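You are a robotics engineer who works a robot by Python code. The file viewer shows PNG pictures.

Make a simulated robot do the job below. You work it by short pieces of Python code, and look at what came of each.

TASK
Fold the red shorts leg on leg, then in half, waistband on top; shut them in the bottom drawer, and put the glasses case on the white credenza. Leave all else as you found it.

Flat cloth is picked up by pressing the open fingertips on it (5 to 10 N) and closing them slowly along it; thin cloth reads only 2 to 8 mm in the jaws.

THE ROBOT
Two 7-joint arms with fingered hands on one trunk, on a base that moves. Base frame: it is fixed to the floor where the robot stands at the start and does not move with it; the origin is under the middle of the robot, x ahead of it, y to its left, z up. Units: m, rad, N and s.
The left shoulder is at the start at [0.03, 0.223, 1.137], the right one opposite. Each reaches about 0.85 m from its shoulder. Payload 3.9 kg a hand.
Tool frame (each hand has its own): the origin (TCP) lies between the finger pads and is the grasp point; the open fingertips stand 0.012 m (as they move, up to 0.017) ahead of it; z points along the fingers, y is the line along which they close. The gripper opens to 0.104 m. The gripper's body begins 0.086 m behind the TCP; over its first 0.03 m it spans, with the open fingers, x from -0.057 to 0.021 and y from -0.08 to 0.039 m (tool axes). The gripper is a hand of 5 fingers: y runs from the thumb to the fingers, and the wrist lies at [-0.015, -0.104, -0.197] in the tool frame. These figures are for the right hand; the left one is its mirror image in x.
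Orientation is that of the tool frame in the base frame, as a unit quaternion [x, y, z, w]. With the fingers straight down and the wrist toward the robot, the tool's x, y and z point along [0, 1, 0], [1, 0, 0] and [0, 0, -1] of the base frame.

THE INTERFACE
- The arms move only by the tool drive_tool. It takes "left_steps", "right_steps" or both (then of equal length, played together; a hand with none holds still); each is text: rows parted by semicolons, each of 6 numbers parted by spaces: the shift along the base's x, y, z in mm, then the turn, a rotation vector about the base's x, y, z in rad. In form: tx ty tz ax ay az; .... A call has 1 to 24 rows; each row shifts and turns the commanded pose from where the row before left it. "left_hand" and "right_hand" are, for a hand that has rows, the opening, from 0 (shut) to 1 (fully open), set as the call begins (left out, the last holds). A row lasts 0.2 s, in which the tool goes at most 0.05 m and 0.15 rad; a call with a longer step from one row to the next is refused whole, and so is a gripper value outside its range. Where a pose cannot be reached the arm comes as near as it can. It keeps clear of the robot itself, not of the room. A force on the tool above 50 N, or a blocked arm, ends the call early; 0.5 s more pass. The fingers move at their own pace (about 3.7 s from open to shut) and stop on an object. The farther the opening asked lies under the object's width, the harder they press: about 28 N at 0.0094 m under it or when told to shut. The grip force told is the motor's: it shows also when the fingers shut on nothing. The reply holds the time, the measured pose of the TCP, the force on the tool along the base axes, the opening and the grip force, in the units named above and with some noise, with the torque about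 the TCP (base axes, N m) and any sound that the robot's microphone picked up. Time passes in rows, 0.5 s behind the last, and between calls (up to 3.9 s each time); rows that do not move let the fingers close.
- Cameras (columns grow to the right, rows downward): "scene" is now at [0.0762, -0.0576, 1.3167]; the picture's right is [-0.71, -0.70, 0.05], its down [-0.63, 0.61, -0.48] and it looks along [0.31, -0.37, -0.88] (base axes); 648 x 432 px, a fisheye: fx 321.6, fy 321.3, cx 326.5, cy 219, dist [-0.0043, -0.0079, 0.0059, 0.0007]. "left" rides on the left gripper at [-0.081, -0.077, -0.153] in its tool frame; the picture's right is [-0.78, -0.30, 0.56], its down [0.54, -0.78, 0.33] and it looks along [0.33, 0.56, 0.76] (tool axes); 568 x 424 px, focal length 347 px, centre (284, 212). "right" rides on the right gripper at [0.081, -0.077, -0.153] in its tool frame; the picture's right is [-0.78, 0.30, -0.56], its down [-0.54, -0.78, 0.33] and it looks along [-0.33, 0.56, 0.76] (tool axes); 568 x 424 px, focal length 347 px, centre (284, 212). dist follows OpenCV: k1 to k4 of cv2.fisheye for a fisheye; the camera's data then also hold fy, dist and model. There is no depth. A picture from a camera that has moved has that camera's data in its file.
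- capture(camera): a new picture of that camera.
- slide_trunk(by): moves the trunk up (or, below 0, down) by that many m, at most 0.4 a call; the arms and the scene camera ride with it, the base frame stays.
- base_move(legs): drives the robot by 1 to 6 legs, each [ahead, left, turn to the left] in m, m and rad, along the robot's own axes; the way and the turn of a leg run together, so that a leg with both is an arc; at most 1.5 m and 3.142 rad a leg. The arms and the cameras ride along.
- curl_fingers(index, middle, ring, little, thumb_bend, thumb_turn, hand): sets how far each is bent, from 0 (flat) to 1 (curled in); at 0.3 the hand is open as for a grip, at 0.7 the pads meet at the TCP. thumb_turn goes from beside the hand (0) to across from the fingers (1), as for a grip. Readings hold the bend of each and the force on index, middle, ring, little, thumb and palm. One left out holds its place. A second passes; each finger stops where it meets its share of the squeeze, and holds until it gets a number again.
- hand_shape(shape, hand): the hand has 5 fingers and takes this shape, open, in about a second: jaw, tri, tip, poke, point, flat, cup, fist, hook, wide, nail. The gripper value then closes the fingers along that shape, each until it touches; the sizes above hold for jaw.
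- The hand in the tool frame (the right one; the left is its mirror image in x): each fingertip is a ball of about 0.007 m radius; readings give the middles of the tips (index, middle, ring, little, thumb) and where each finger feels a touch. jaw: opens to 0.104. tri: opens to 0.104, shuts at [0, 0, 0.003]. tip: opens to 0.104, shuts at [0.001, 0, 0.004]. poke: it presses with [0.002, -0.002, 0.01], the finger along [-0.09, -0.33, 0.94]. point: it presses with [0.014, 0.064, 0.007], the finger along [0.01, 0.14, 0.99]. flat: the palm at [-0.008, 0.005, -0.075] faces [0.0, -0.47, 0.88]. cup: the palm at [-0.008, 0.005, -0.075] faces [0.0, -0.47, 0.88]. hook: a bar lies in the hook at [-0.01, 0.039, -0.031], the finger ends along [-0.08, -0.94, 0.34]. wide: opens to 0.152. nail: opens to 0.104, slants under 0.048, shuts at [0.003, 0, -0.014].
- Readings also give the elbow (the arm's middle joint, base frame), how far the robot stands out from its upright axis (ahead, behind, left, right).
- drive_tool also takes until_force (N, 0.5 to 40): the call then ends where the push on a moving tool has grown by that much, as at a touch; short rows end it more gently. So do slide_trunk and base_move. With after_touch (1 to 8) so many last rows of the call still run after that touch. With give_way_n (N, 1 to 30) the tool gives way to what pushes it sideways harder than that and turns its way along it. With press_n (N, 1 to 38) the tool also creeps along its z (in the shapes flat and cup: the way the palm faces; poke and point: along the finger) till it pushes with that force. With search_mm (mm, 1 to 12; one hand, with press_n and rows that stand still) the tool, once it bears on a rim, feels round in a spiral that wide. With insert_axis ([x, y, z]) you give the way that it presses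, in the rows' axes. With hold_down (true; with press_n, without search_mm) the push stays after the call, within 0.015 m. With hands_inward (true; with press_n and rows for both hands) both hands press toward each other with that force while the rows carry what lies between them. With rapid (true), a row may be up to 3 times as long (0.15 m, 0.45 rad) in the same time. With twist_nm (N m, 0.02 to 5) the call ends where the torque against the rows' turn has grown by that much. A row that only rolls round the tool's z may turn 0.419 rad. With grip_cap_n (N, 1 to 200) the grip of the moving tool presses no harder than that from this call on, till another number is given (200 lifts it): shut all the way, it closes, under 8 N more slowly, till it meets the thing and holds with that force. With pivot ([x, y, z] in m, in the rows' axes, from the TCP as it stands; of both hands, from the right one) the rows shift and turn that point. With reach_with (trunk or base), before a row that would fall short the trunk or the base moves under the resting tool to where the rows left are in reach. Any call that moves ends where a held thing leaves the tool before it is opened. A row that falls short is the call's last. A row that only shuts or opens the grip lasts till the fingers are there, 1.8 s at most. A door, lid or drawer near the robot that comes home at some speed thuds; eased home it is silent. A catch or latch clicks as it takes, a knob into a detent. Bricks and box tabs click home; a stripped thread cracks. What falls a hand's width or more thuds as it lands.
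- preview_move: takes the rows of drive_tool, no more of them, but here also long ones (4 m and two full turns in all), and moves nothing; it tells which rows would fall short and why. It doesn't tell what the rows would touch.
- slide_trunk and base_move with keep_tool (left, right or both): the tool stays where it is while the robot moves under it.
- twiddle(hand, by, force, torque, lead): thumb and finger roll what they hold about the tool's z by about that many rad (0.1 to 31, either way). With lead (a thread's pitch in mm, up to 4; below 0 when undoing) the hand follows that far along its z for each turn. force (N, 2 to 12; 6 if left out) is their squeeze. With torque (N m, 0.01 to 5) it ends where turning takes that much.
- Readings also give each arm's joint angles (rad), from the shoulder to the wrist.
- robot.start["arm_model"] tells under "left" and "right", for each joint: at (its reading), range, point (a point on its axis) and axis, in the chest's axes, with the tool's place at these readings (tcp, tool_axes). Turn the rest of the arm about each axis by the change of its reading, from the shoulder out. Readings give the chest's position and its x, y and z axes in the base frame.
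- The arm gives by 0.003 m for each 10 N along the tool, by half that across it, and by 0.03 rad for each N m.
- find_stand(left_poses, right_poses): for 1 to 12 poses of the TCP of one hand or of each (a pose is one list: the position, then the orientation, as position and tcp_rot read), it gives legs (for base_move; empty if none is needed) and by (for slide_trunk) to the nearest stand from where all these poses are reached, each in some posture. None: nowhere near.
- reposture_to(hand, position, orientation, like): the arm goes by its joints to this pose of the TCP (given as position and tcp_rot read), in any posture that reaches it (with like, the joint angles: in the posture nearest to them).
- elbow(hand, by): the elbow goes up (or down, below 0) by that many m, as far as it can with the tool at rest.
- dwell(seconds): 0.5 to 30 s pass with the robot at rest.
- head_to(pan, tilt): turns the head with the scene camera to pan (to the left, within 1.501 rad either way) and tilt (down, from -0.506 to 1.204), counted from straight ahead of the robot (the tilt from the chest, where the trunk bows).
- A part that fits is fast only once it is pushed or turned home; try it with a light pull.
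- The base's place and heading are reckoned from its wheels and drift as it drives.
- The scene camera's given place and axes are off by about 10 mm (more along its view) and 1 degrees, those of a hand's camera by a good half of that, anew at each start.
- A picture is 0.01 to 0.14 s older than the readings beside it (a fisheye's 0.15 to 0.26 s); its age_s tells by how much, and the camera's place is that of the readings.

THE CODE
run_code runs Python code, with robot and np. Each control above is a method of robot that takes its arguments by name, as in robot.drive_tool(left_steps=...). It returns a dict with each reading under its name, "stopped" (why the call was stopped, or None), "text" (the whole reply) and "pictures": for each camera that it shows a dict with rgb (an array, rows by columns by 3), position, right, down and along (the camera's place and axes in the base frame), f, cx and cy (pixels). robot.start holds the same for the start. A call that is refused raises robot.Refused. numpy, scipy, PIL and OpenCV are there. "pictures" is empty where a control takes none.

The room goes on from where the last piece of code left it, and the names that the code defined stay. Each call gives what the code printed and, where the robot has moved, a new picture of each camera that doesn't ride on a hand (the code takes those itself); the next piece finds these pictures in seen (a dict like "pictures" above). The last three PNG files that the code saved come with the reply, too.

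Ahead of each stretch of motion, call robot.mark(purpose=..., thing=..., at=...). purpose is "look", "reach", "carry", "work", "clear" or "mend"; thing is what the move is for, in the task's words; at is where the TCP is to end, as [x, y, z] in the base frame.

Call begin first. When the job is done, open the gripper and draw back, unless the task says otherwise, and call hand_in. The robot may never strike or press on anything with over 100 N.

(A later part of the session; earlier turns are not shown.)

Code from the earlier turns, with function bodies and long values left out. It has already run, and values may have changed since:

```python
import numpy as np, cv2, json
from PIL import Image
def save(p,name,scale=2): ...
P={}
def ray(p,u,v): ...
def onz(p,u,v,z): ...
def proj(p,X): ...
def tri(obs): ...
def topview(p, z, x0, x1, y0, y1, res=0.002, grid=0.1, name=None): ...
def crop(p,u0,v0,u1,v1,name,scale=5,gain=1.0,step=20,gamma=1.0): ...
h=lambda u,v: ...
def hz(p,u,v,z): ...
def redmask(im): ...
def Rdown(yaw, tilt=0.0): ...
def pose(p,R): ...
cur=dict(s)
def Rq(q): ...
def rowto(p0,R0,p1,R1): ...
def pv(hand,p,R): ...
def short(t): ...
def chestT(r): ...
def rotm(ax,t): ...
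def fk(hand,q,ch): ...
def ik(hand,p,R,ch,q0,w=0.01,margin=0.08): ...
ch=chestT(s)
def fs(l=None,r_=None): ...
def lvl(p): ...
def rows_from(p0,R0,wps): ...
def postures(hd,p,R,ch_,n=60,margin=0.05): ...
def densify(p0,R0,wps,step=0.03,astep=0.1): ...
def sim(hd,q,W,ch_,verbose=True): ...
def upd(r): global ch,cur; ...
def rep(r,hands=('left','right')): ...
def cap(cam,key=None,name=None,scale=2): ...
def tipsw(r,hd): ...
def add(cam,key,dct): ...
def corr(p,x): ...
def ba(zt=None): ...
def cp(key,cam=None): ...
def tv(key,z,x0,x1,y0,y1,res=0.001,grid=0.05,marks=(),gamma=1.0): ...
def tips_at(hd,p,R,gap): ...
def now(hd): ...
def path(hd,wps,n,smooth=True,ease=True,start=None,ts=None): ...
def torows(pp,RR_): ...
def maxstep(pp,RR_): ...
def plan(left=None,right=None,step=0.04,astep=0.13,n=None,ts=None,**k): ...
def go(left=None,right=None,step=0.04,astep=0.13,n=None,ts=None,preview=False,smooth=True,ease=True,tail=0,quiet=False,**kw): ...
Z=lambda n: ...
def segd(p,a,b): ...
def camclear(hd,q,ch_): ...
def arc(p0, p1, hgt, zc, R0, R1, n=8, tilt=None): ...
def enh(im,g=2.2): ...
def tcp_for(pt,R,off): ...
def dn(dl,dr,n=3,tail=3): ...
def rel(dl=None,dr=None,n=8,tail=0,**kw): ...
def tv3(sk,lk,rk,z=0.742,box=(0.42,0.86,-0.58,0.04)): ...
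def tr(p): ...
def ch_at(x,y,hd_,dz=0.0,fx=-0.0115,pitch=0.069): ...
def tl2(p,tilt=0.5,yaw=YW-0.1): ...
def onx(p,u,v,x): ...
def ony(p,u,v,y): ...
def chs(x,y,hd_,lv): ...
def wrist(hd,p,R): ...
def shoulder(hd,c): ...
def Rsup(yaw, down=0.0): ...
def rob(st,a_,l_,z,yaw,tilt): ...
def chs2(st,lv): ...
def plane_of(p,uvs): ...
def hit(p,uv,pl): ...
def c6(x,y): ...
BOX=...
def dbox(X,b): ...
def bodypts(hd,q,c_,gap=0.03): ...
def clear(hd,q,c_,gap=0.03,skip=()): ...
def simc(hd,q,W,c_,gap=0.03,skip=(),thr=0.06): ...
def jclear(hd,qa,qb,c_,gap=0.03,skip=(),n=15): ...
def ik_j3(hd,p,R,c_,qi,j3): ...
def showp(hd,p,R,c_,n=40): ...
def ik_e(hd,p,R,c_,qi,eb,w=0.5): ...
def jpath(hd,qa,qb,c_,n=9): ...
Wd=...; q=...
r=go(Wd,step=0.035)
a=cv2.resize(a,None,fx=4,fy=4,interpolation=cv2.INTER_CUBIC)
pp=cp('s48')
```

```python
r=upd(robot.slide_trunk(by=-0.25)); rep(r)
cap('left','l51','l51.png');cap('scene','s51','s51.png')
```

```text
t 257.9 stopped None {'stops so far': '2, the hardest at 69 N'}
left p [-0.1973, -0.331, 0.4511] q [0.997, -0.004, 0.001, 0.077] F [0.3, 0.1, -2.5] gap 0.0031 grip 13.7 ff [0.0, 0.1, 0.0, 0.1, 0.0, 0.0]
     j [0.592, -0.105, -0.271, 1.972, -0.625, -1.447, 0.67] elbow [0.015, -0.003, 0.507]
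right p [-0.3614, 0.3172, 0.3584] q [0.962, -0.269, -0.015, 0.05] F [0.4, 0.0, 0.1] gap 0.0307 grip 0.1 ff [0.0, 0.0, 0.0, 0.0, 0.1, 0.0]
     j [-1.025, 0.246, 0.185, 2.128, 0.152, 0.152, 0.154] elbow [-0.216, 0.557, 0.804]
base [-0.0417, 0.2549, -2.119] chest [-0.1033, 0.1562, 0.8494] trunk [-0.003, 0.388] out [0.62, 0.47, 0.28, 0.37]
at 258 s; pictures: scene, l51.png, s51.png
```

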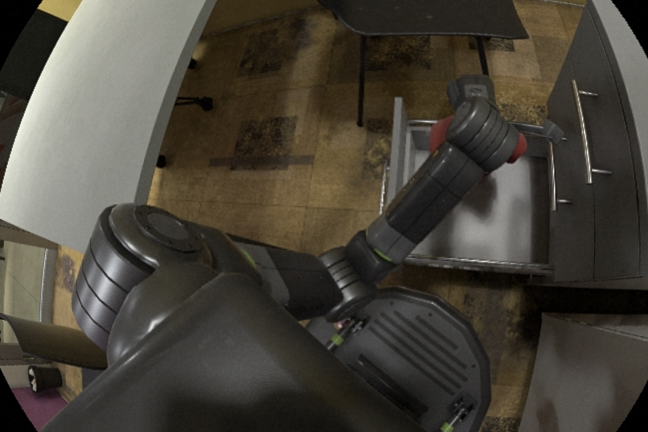

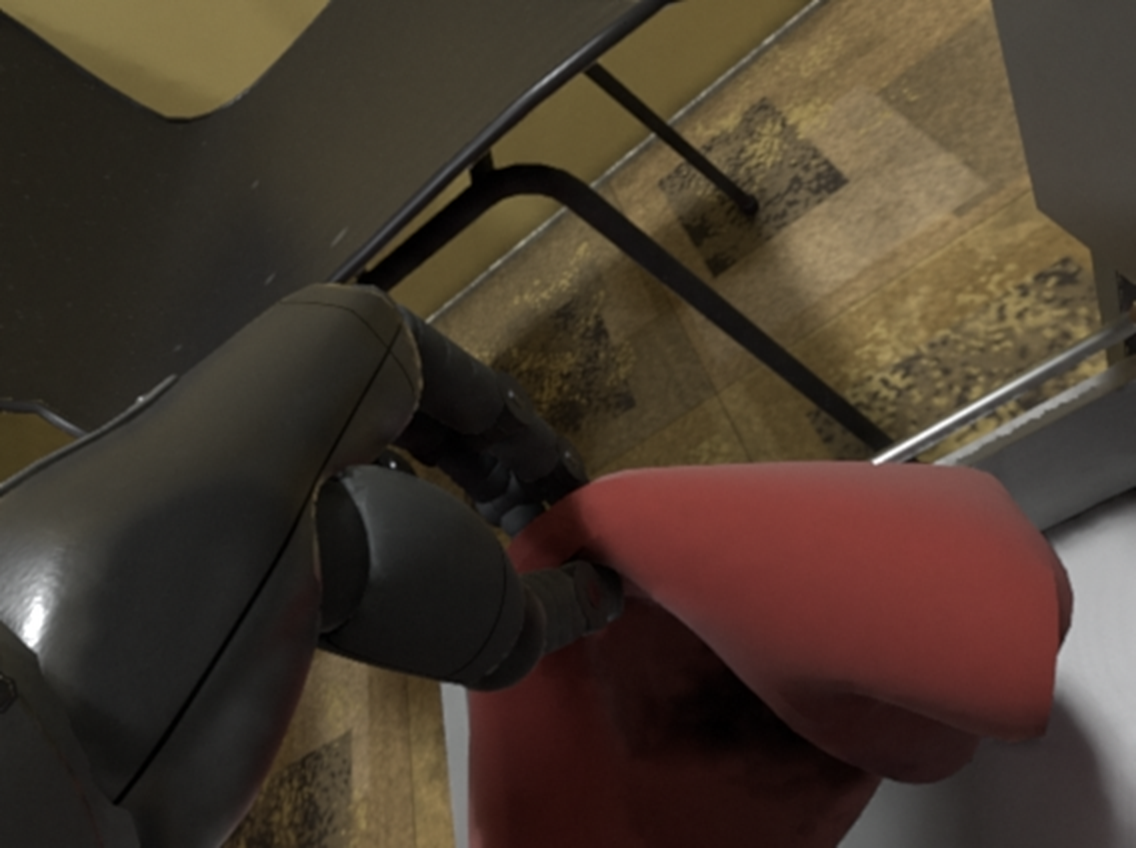

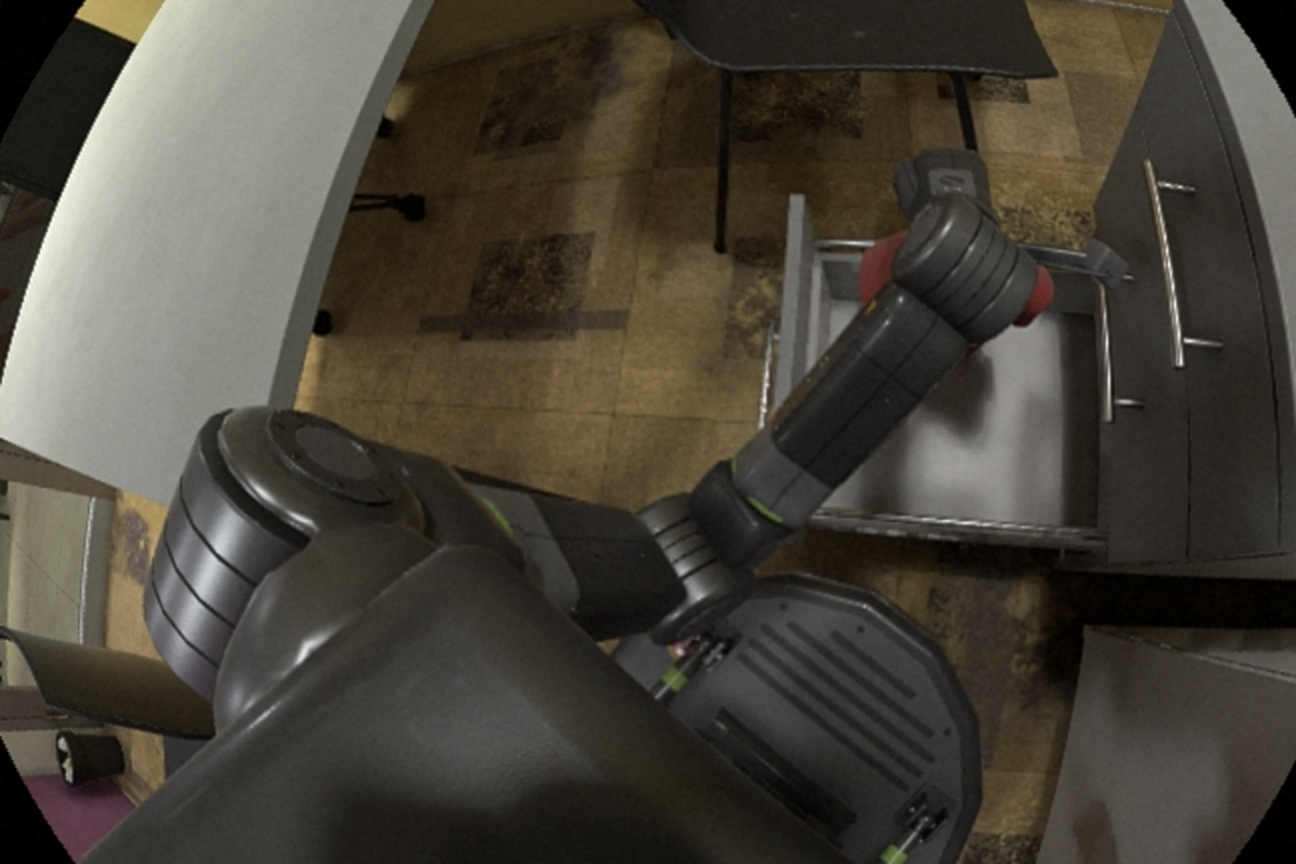

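```python
crop(P['s48'],80,65,200,180,'c1.png',scale=7,gain=1.7,step=10,gamma=0.8)
crop(P['s49'],370,120,490,235,'c2.png',scale=7,gain=1.7,step=10,gamma=0.8)
a=np.hstack([np.asarray(Image.open('c1.png')),np.asarray(Image.open('c2.png'))]); Image.fromarray(a).save('c1.png')
import os; os.remove('c2.png')
print(proj(cp('s48'),[(0.57,-0.31,1.02),(0.57,-0.31,0.92),(0.57,-0.31,0.82),(0.57,-0.31,0.77)]).round(1))
print(proj(cp('s49'),[(-0.132,-0.349,0.876),(-0.132,-0.349,0.776),(-0.132,-0.349,0.676),(-0.132,-0.349,0.626)]).round(1))
```

```text
[[123.1  86.7]
 [139.2 117.4]
 [154.4 144.5]
 [161.6 156.7]]
[[433.  142.6]
 [424.5 173.3]
 [417.  198.6]
 [413.7 209.5]]
at 258 s; pictures: c1.png
```

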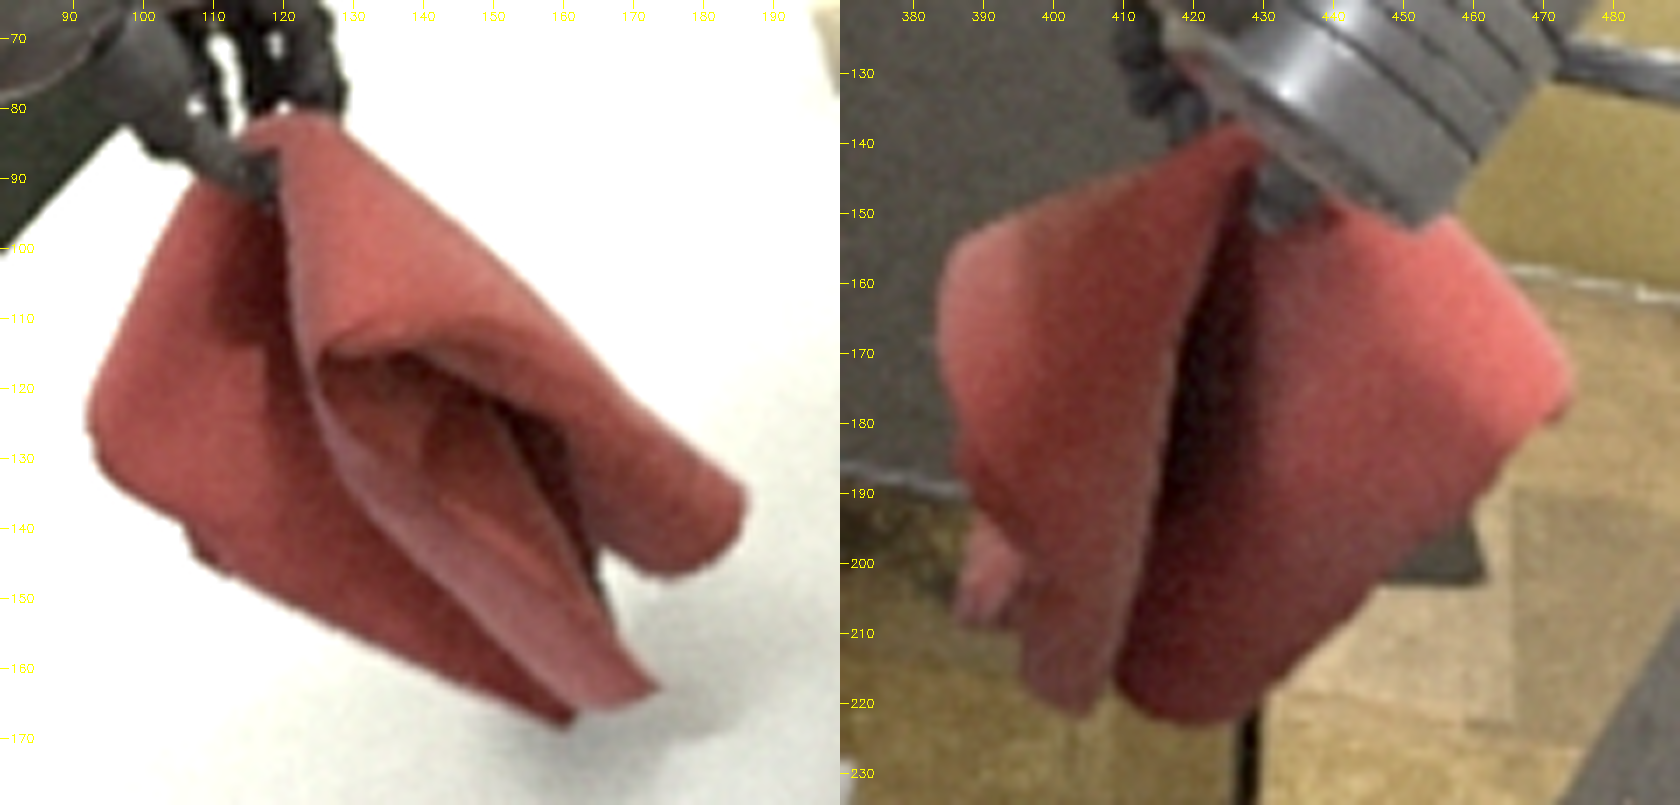

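```python
XL=-0.213; YD=-1.58
q=np.array(cur['left_joint angles'])
Wa=[((XL,-0.365,0.385),Rdown(YD,0.25)),((XL,-0.395,0.33),Rdown(YD,0.35))]
Wb=[((XL,-0.335,0.29),Rdown(YD,0.35)),((XL,-0.265,0.235),Rdown(YD,0.25)),((XL,-0.21,0.175),Rdown(YD,0.05))]
We=[((XL,-0.17,0.125),Rdown(YD,-0.2)),((XL,-0.155,0.092),Rdown(YD,-0.35))]
simc('left',q,Wa+Wb+We,ch,gap=0.005,thr=0.05)
go(Wa+Wb+We,preview=True,step=0.03)
r=go(Wa,step=0.02)
cap('left','l52','l52.png');cap('scene','s52','s52.png')
```

```text
[-0.213 -0.365  0.385] [ 0.6  -0.07 -0.28  1.7  -0.71 -1.17  0.88] err 0.0 elb [ 0.02 -0.01  0.51] {'h1': (0.039, 'cam')}
    [-0.213 -0.395  0.33 ] [ 0.63 -0.04 -0.29  1.44 -0.87 -0.95  1.13] err 0.0 elb [ 0.03 -0.03  0.51] {'h2': (0.042, 'cam')}
    [-0.213 -0.335  0.29 ] [ 0.52 -0.07 -0.35  1.41 -1.03 -0.93  1.3 ] err 0.0 elb [0.04 0.01 0.5 ] {'h2': (0.03, 'cam')}
    [-0.213 -0.265  0.235] [ 0.43 -0.11 -0.39  1.33 -1.08 -0.92  1.42] err 0.0 elb [0.04 0.04 0.5 ] {'h2': (0.03, 'cam')}
    [-0.213 -0.21   0.175] [ 0.43 -0.15 -0.37  1.19 -0.95 -0.88  1.39] err 0.0 elb [0.03 0.05 0.51] {'h2': (0.047, 'cam'), 'dnear': (0.043, 'hand')}
    [-0.213 -0.17   0.125] [ 0.5  -0.18 -0.31  1.01 -0.7  -0.84  1.25] err 0.0 elb [0.01 0.03 0.51] {'dnear': (0.019, 'hand')}
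    [-0.213 -0.155  0.092] [ 0.61 -0.19 -0.27  0.78 -0.54 -0.78  1.17] err 0.0 elb [-0.01  0.    0.51] {'dnear': (0.016, 'hand')}
24 rows: ['every row is in reach']
t 262.5 stopped None {"left joints allow a turn about the tool's z of": [1.745, -2.269], 'stops so far': '2, the hardest at 69 N'}
left p [-0.212, -0.3943, 0.3294] q [0.985, -0.003, 0.0, 0.172] F [-0.1, 0.7, -2.4] gap 0.0031 grip 13.7 ff [0.0, 0.0, 0.0, 0.0, 0.1, 0.1]
     j [0.745, 0.202, -0.614, 1.442, -0.672, -1.152, 1.358] elbow [0.072, -0.091, 0.518]
base [-0.0417, 0.2549, -2.119] chest [-0.1031, 0.1559, 0.8496] trunk [-0.003, 0.388] out [0.67, 0.47, 0.35, 0.37]
at 263 s; pictures: scene, l52.png, s52.png
```

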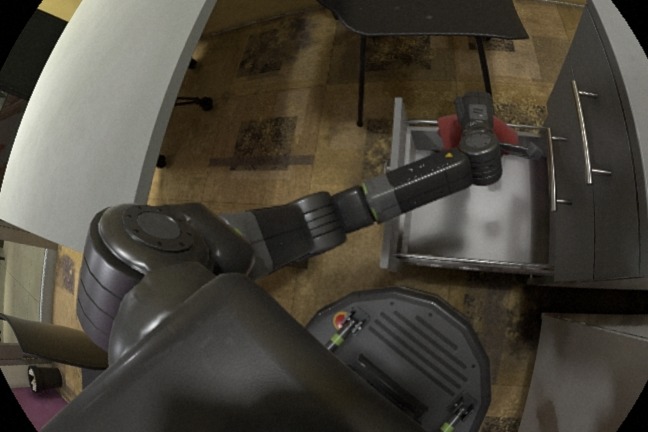

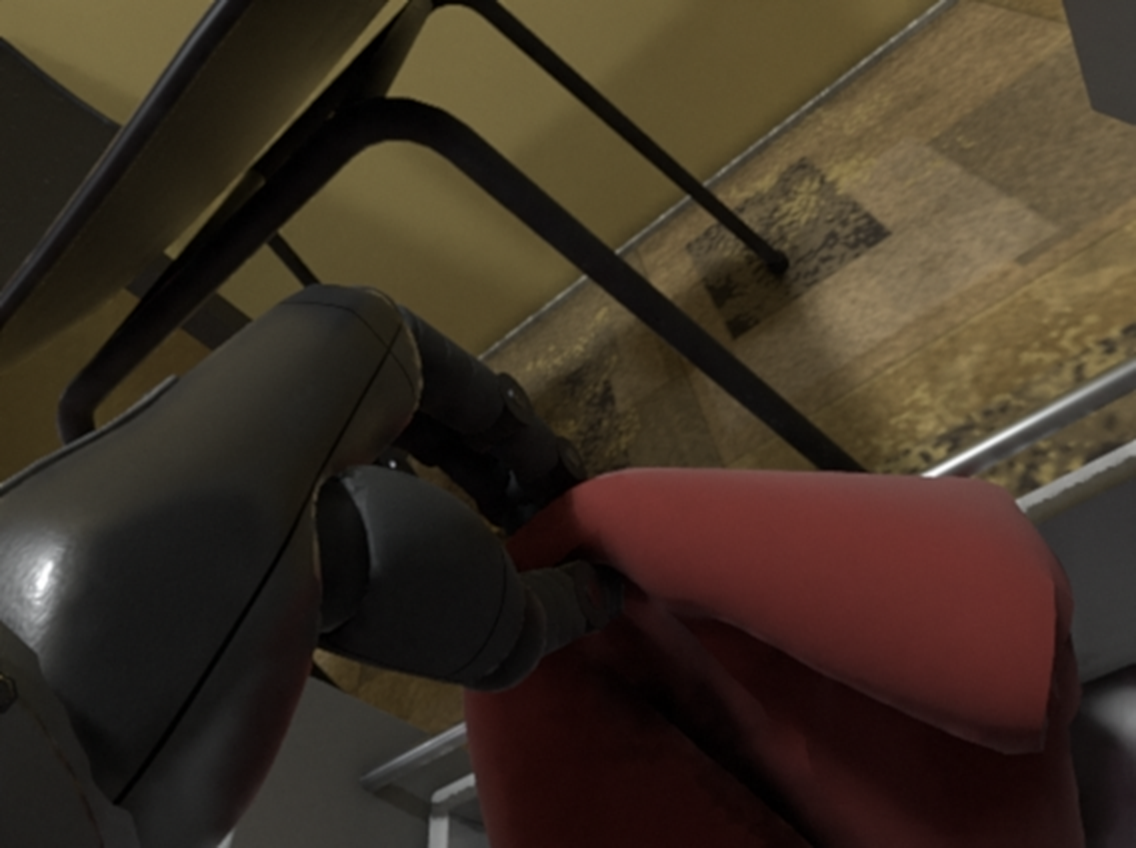

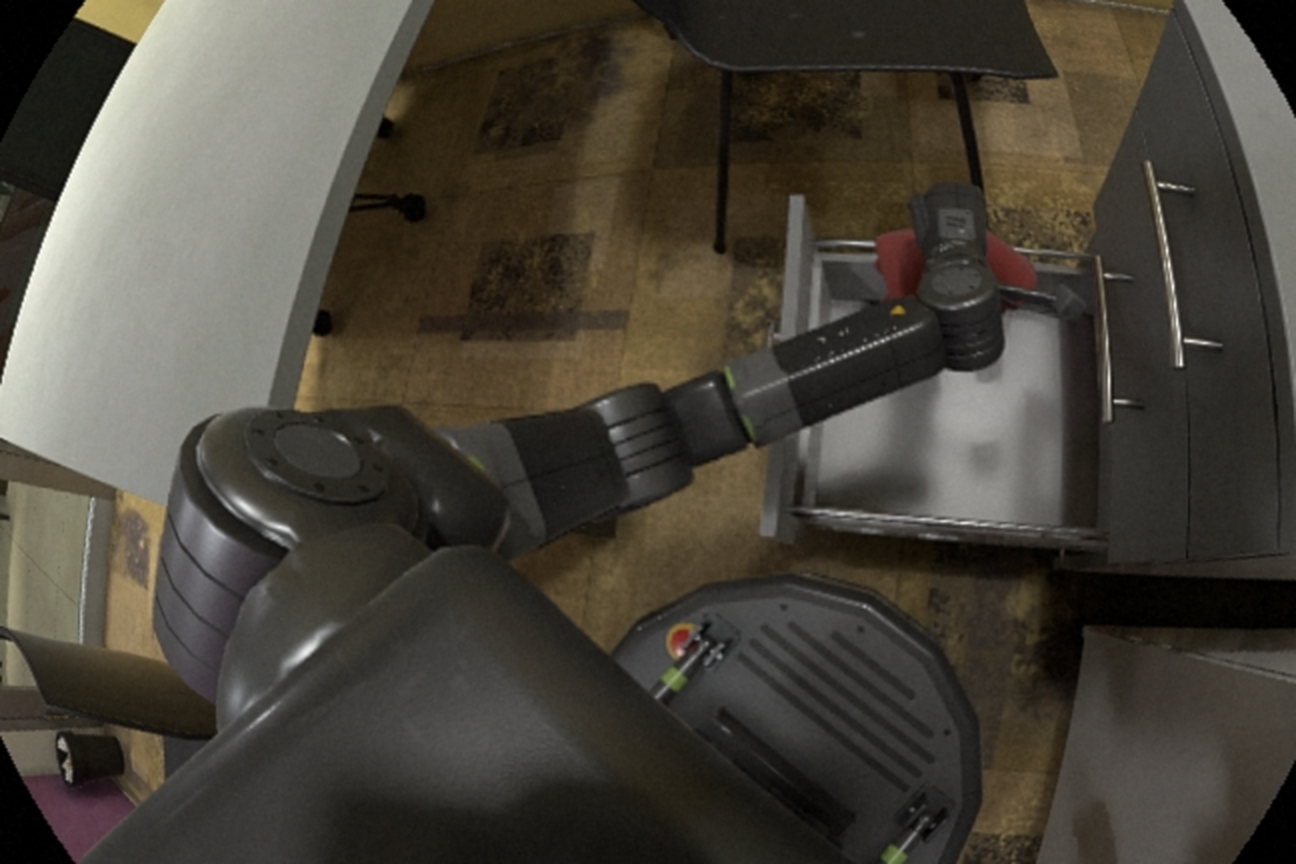

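```python
Wb=[((XL,-0.383,0.307),Rdown(YD,0.35)),((XL,-0.33,0.275),Rdown(YD,0.35)),((XL,-0.265,0.225),Rdown(YD,0.25)),((XL,-0.215,0.172),Rdown(YD,0.07))]
r=go(Wb,step=0.018)
cap('left','l53','l53.png');cap('scene','s53'); crop(P['s53'],370,90,570,290,'c1.png',scale=5,gain=1.5,gamma=0.85)
```

```text
t 266.8 stopped None {"left joints allow a turn about the tool's z of": [3.142, -1.047], 'stops so far': '2, the hardest at 69 N'}
left p [-0.2126, -0.2146, 0.1722] q [0.999, -0.005, 0.0, 0.037] F [0.4, 0.0, -0.4] gap 0.0031 grip 13.7 ff [0.0, 0.0, 0.0, 0.1, 0.0, 0.1]
     j [0.546, 0.035, -0.703, 1.162, -0.761, -1.038, 1.611] elbow [0.057, -0.007, 0.502]
base [-0.0417, 0.2549, -2.119] chest [-0.1032, 0.1565, 0.8494] trunk [-0.003, 0.388] out [0.53, 0.47, 0.3, 0.37]
at 267 s; pictures: scene, l53.png, c1.png
```

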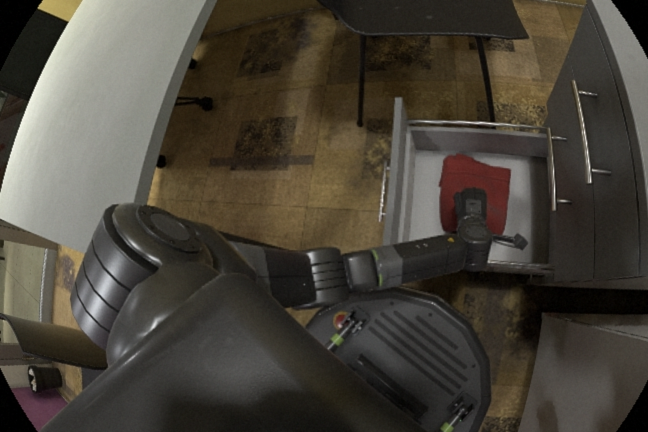

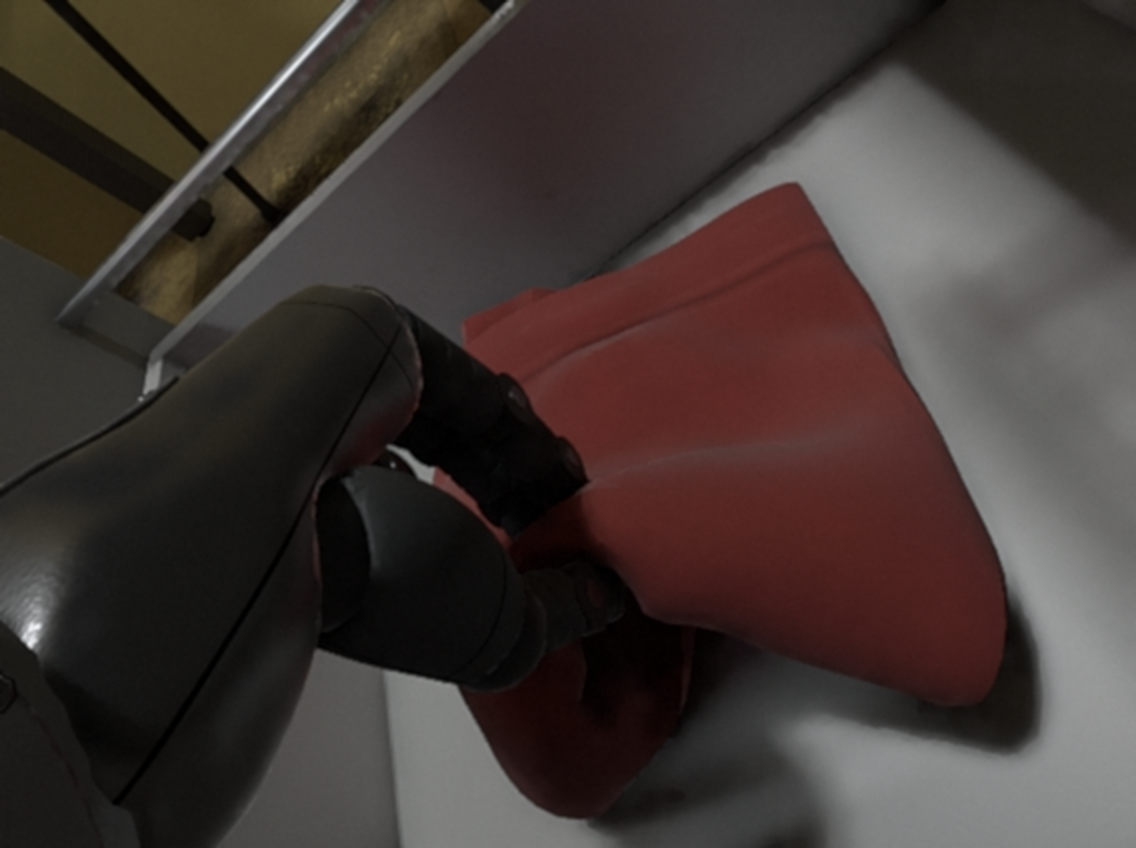

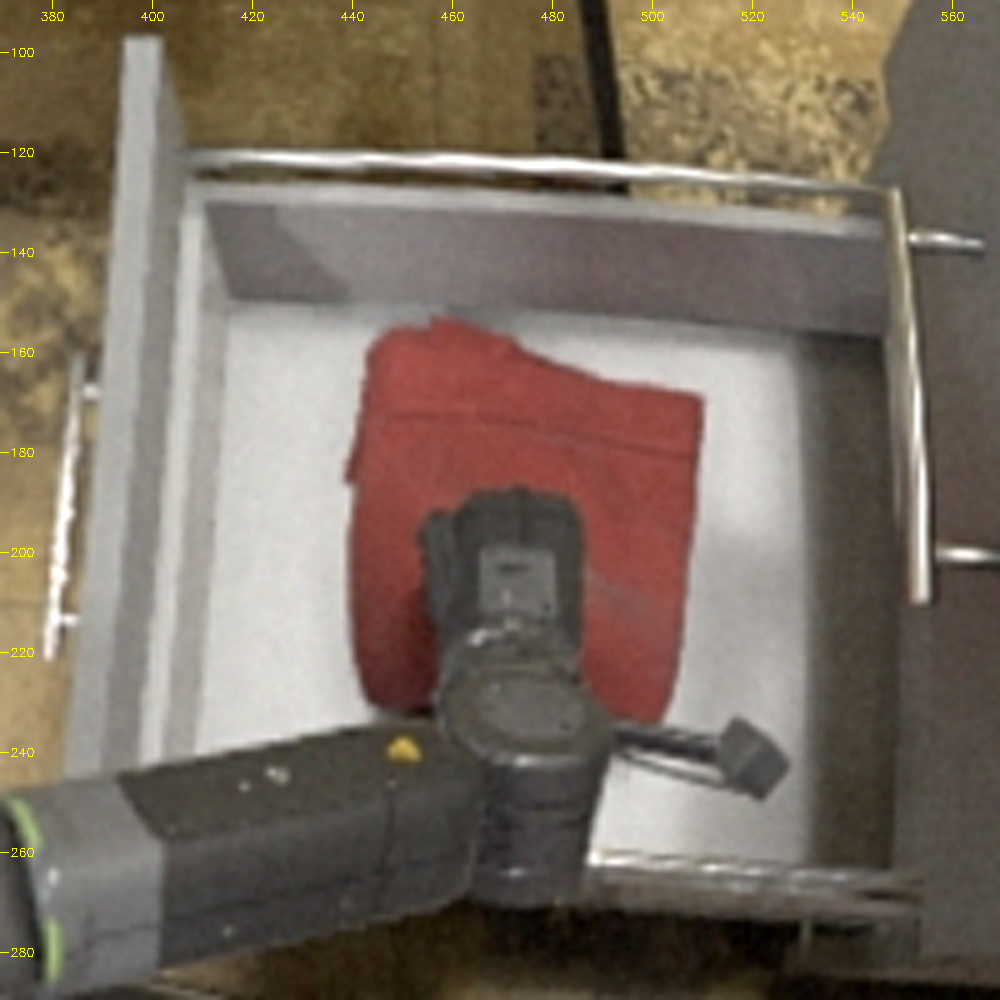

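```python
crop(P['l53'],180,80,540,424,'c1.png',scale=3,gain=2.2,step=20,gamma=0.65)
Image.fromarray(np.hstack([tv('l53',0.08,-0.42,0.0,-0.47,-0.05,res=0.0007,gamma=0.6),tv('s53',0.08,-0.42,0.0,-0.47,-0.05,res=0.0007,gamma=0.6)])).save('t.png')
print(np.round(cp('l53')['position'],3),np.round(cp('s53')['position'],3))
```

```text
[-0.292 -0.123  0.322] [-0.144 -0.019  0.988]
at 267 s; pictures: c1.png, t.png
```

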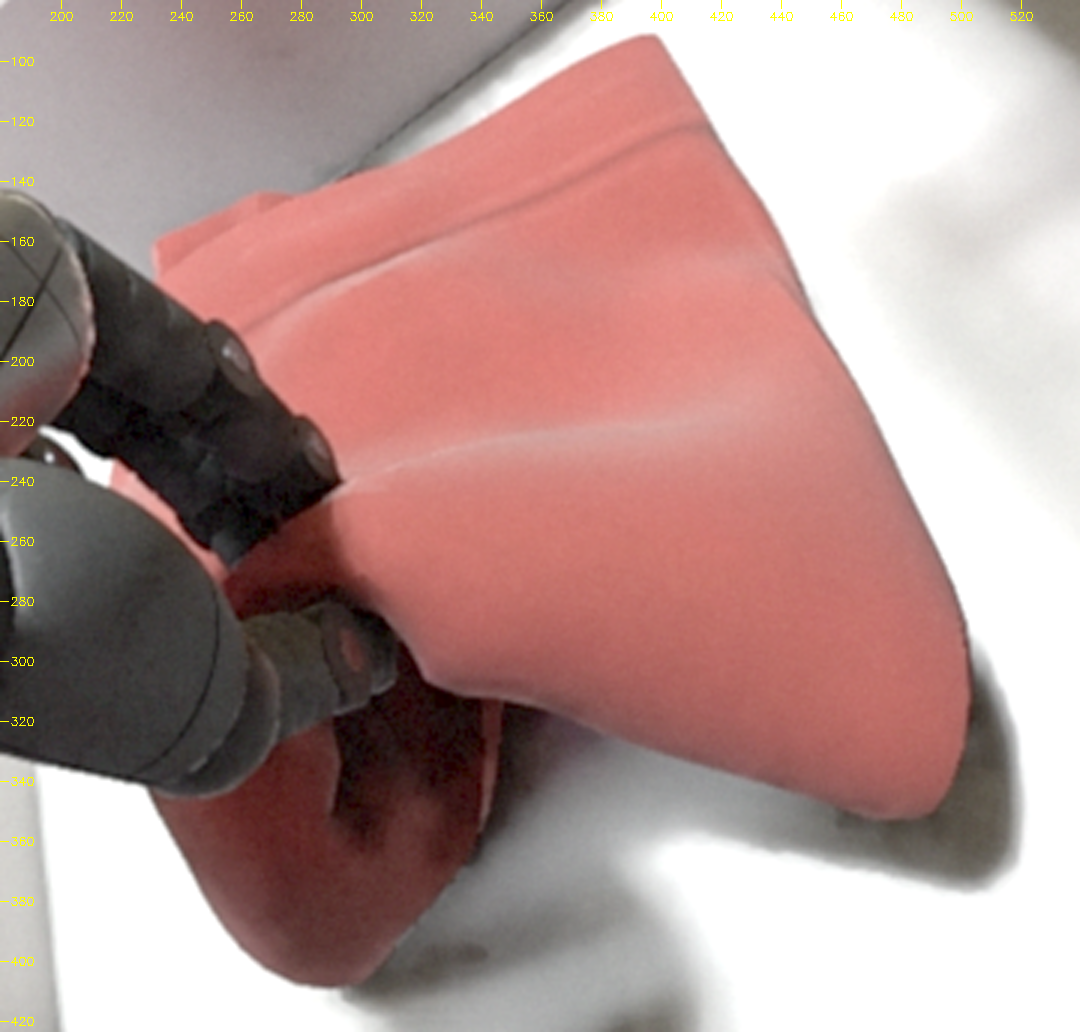

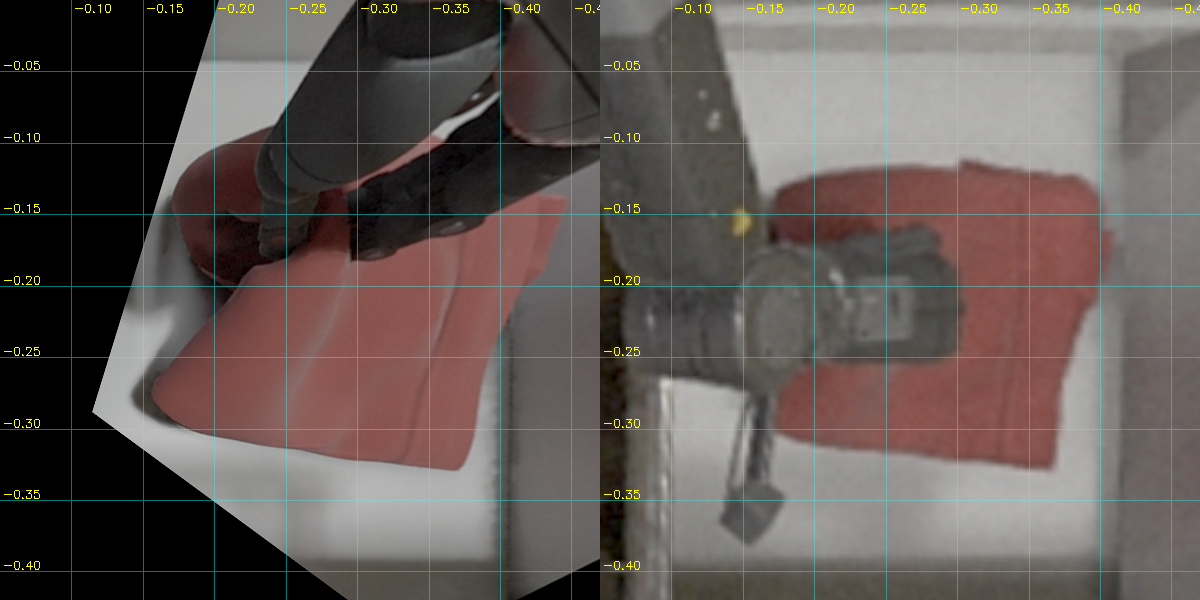

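```python
def line3(obs):
    N=[];D=[]
    for p,(u1,v1),(u2,v2) in obs:
        o,d1=ray(p,*h(u1,v1)); _,d2=ray(p,*h(u2,v2)); n=np.cross(d1,d2); n/=np.linalg.norm(n); N.append(n); D.append(n@o)
    N=np.array(N);D=np.array(D); U,S,Vt=np.linalg.svd(N); d=Vt[-1]
    X=np.linalg.lstsq(np.vstack([N,d]),np.r_[D,0],rcond=None)[0]; return X,d,(N@X-D).round(4)
X,d,res=line3([(cp('l52'),(500,178),(850,462)),(cp('l51'),(600,215),(880,445)),(cp('s52'),(958,80),(977,180))])
print(res,[(X+d*(z-X[2])/d[2]).round(3) for z in(0,0.25,0.3,0.35,0.4)])
X,d,res=line3([(cp('l52'),(935,472),(1130,378)),(cp('l51'),(885,458),(1130,324)),(cp('l53'),(75,308),(345,5)),(cp('s53'),(830,243),(1080,253))])
print('rail',res,[(X+d*(x-X[0])/d[0]).round(3) for x in(-0.05,-0.2,-0.35)])
X,d,res=line3([(cp('l53'),(610,262),(940,5)),(cp('s53'),(835,300),(1050,313))])
print('far floor line',res,[(X+d*(x-X[0])/d[0]).round(3) for x in(-0.05,-0.2,-0.35)])
print(tri([(cp('l53'),*h(797,186)),(cp('s53'),509.5,168.5)]))
BOX['dfar']=((-0.39,-0.435,0.04),(-0.024,-0.418,0.245))
q=np.array(cur['left_joint angles'])
Wu=[((-0.208,-0.27,0.27),Rdown(YD,0.05)),((-0.203,-0.35,0.335),Rdown(YD,0.0)),((-0.2,-0.42,0.325),Rdown(YD,-0.1)),((-0.198,-0.49,0.288),Rdown(YD,-0.25))]
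simc('left',q,Wu,ch,gap=0.005); go(Wu,preview=True,step=0.03)
```

```text
[ 0.0057 -0.006   0.0003] [array([-0.295, -0.53 ,  0.   ]), array([-0.25 , -0.554,  0.25 ]), array([-0.242, -0.559,  0.3  ]), array([-0.233, -0.563,  0.35 ]), array([-0.224, -0.568,  0.4  ])]
rail [ 0.0101 -0.0025 -0.0021 -0.006 ] [array([-0.05 , -0.431,  0.243]), array([-0.2  , -0.427,  0.244]), array([-0.35 , -0.423,  0.245])]
far floor line [-0. -0.] [array([-0.05 , -0.42 ,  0.068]), array([-0.2  , -0.417,  0.07 ]), array([-0.35 , -0.414,  0.073])]
(array([-0.3274, -0.3681,  0.0795]), [0.0008, 0.0008])
    [-0.208 -0.27   0.27 ] [ 0.57  0.13 -0.62  1.53 -0.53 -1.25  1.29] err 0.0 elb [ 0.08 -0.03  0.5 ] {'h2': (0.034, 'cam')}
    [-0.203 -0.35   0.335] [ 0.74  0.2  -0.51  1.59 -0.29 -1.36  1.07] err 0.0 elb [ 0.07 -0.09  0.52] {'h2': (0.042, 'cam')}
    [-0.2   -0.42   0.325] [ 0.92  0.21 -0.43  1.32 -0.1  -1.27  0.95] err 0.0 elb [ 0.05 -0.14  0.54] {}
    [-0.198 -0.49   0.288] [ 1.24  0.15 -0.37  0.67  0.08 -1.03  0.76] err 0.0 elb [-0.01 -0.2   0.59] {'dfar': (0.051, 'hand'), 'seat': (0.021, 'hand')}
18 rows: ['every row is in reach']
at 268 s; pictures: scene
```

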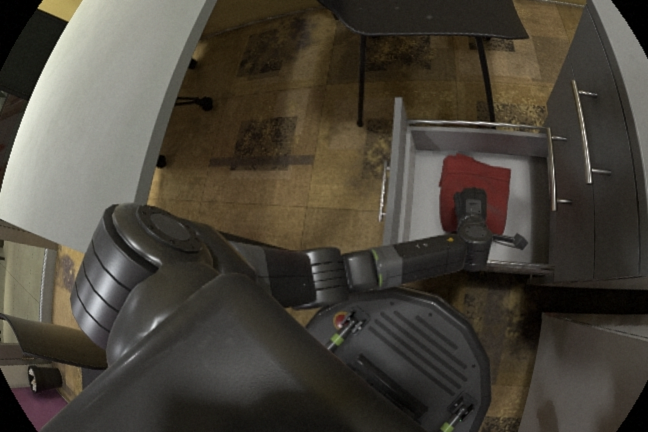

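```python
robot.mark(purpose='mend',thing='folded red shorts (tucked corners)',at=[-0.195,-0.484,0.285])
Wu=[((-0.208,-0.27,0.27),Rdown(YD,0.05)),((-0.203,-0.35,0.34),Rdown(YD,0.0)),((-0.2,-0.42,0.325),Rdown(YD,-0.1)),((-0.195,-0.484,0.285),Rdown(YD,-0.2))]
r=go(Wu,step=0.024)
cap('left','l54','l54.png');cap('scene','s54'); crop(P['s54'],370,60,570,260,'c1.png',scale=5,gain=1.5,gamma=0.85)
```

```text
t 272.5 stopped None {"left joints allow a turn about the tool's z of": [1.047, -0.524], 'stops so far': '2, the hardest at 69 N'}
left p [-0.1964, -0.484, 0.2855] q [0.995, -0.005, -0.002, -0.101] F [0.3, 2.6, 0.1] gap 0.0028 grip 14.5 ff [0.0, 0.1, 0.1, 0.0, 0.0, 0.0]
     j [1.187, 0.216, -0.517, 0.785, 0.141, -1.025, 0.867] elbow [0.011, -0.201, 0.587]
base [-0.0417, 0.255, -2.119] chest [-0.1031, 0.1557, 0.85] trunk [-0.003, 0.388] out [0.77, 0.47, 0.35, 0.37]
at 273 s; pictures: scene, l54.png, c1.png
```

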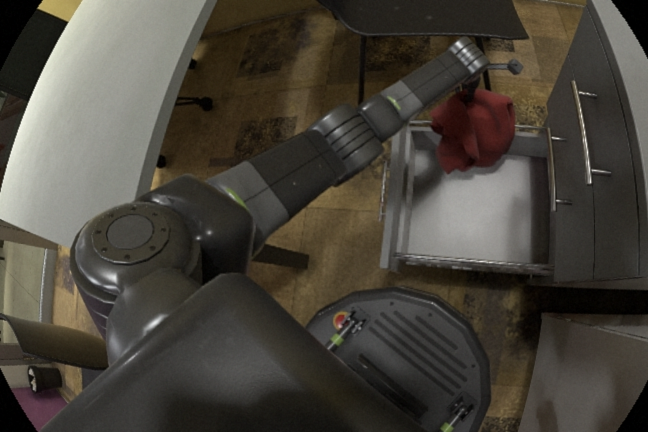

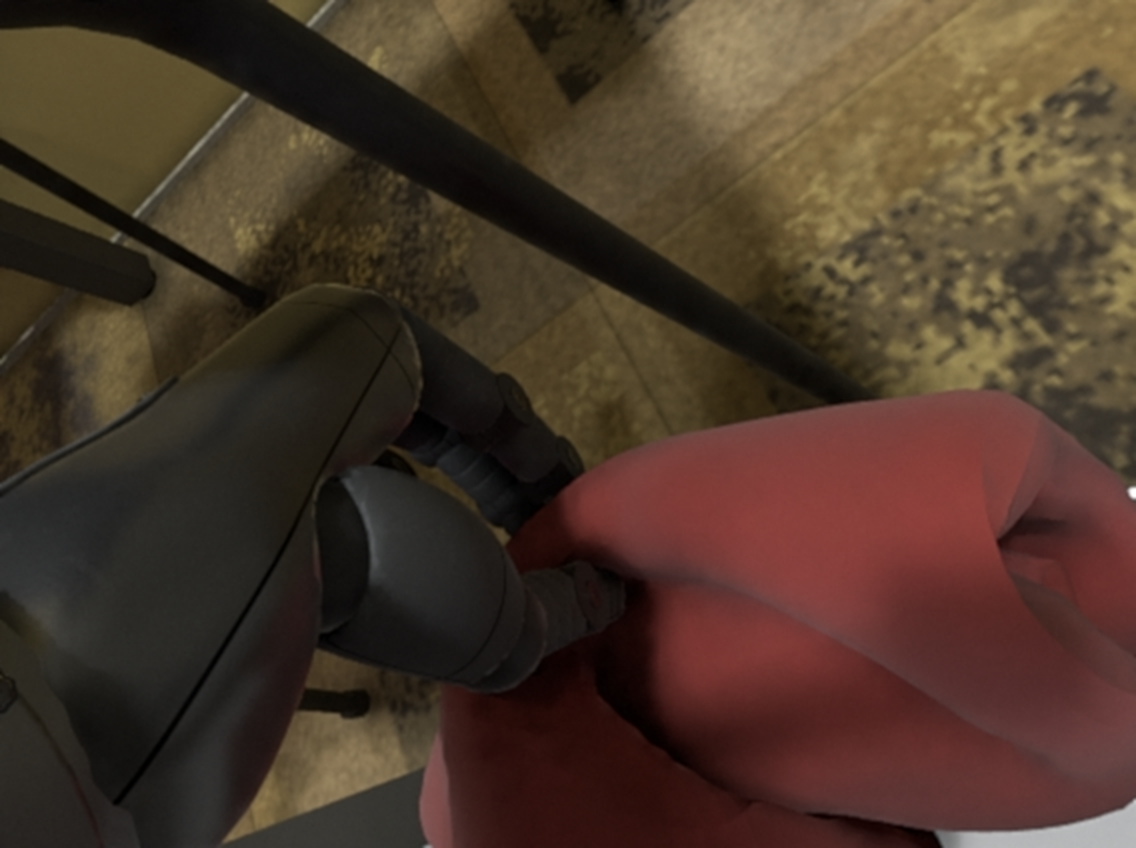

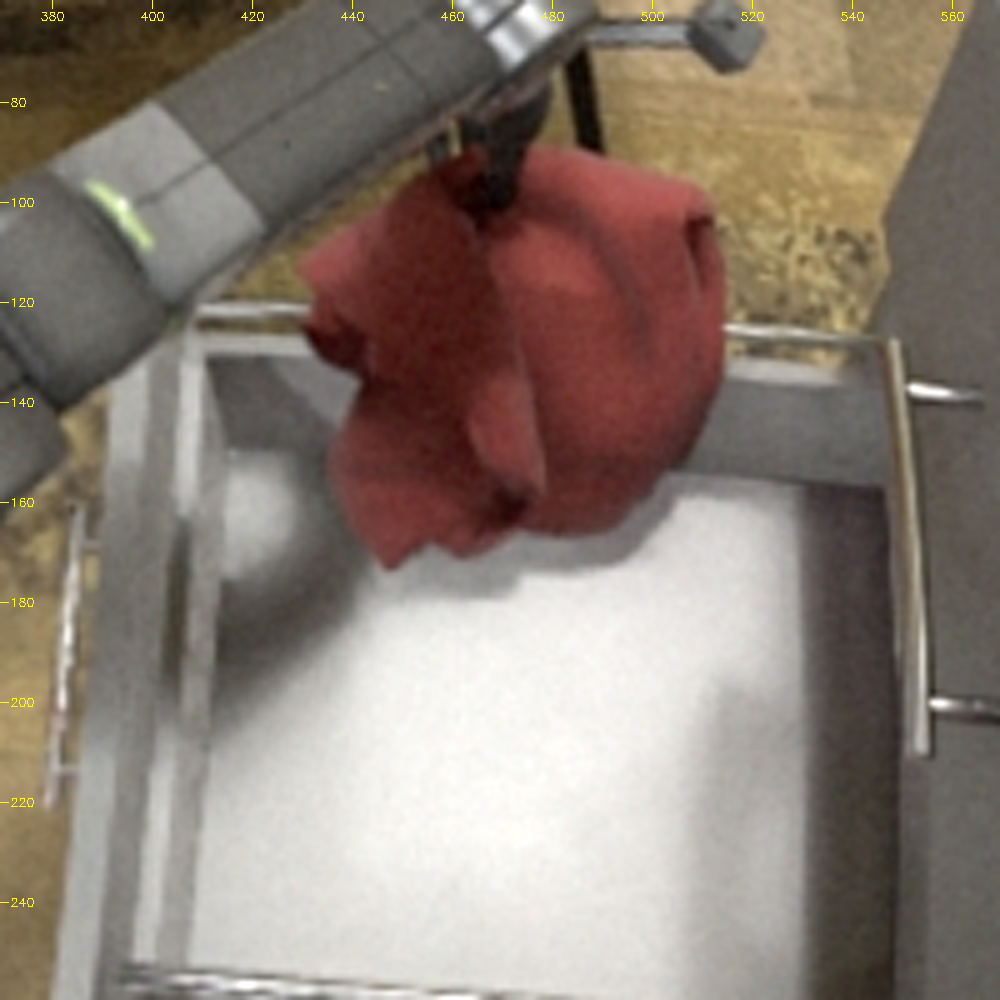

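```python
BOX['cleg']=((-0.258,-0.58,0.25),(-0.215,-0.546,0.42))
q=np.array(cur['left_joint angles'])
Wv=[((-0.255,-0.468,0.282),Rdown(-2.0,-0.1))]
simc('left',q,Wv,ch,gap=0.005); t=go(Wv,preview=True,step=0.012,astep=0.08)
if 'every row is in reach' in t: r=go(Wv,step=0.012,astep=0.08)
cap('left','l55','l55.png');cap('scene','s55'); crop(P['s55'],370,60,570,260,'c1.png',scale=5,gain=1.5,gamma=0.85)
```

```text
[-0.255 -0.468  0.282] [ 1.19  0.18 -0.62  0.77  0.23 -0.82  0.55] err 0.0 elb [-0.   -0.2   0.58] {'h2': (0.044, 'cam'), 'dfar': (0.035, 'hand'), 'seat': (0.035, 'hand'), 'cleg': (0.015, 'hand')}
7 rows: ['every row is in reach']
t 274.8 stopped None {"left joints allow a turn about the tool's z of": [0.698, -0.698], 'stops so far': '2, the hardest at 69 N'}
left p [-0.2543, -0.4686, 0.2821] q [0.976, -0.211, 0.013, -0.049] F [1.1, 1.7, 0.2] gap 0.0028 grip 13.6 ff [0.0, 0.0, 0.0, 0.0, 0.1, 0.0]
     j [1.192, 0.18, -0.609, 0.773, 0.22, -0.822, 0.543] elbow [-0.001, -0.196, 0.585]
base [-0.0417, 0.2549, -2.119] chest [-0.1032, 0.1558, 0.8499] trunk [-0.003, 0.388] out [0.78, 0.47, 0.34, 0.37]
at 275 s; pictures: scene, l55.png, c1.png
```

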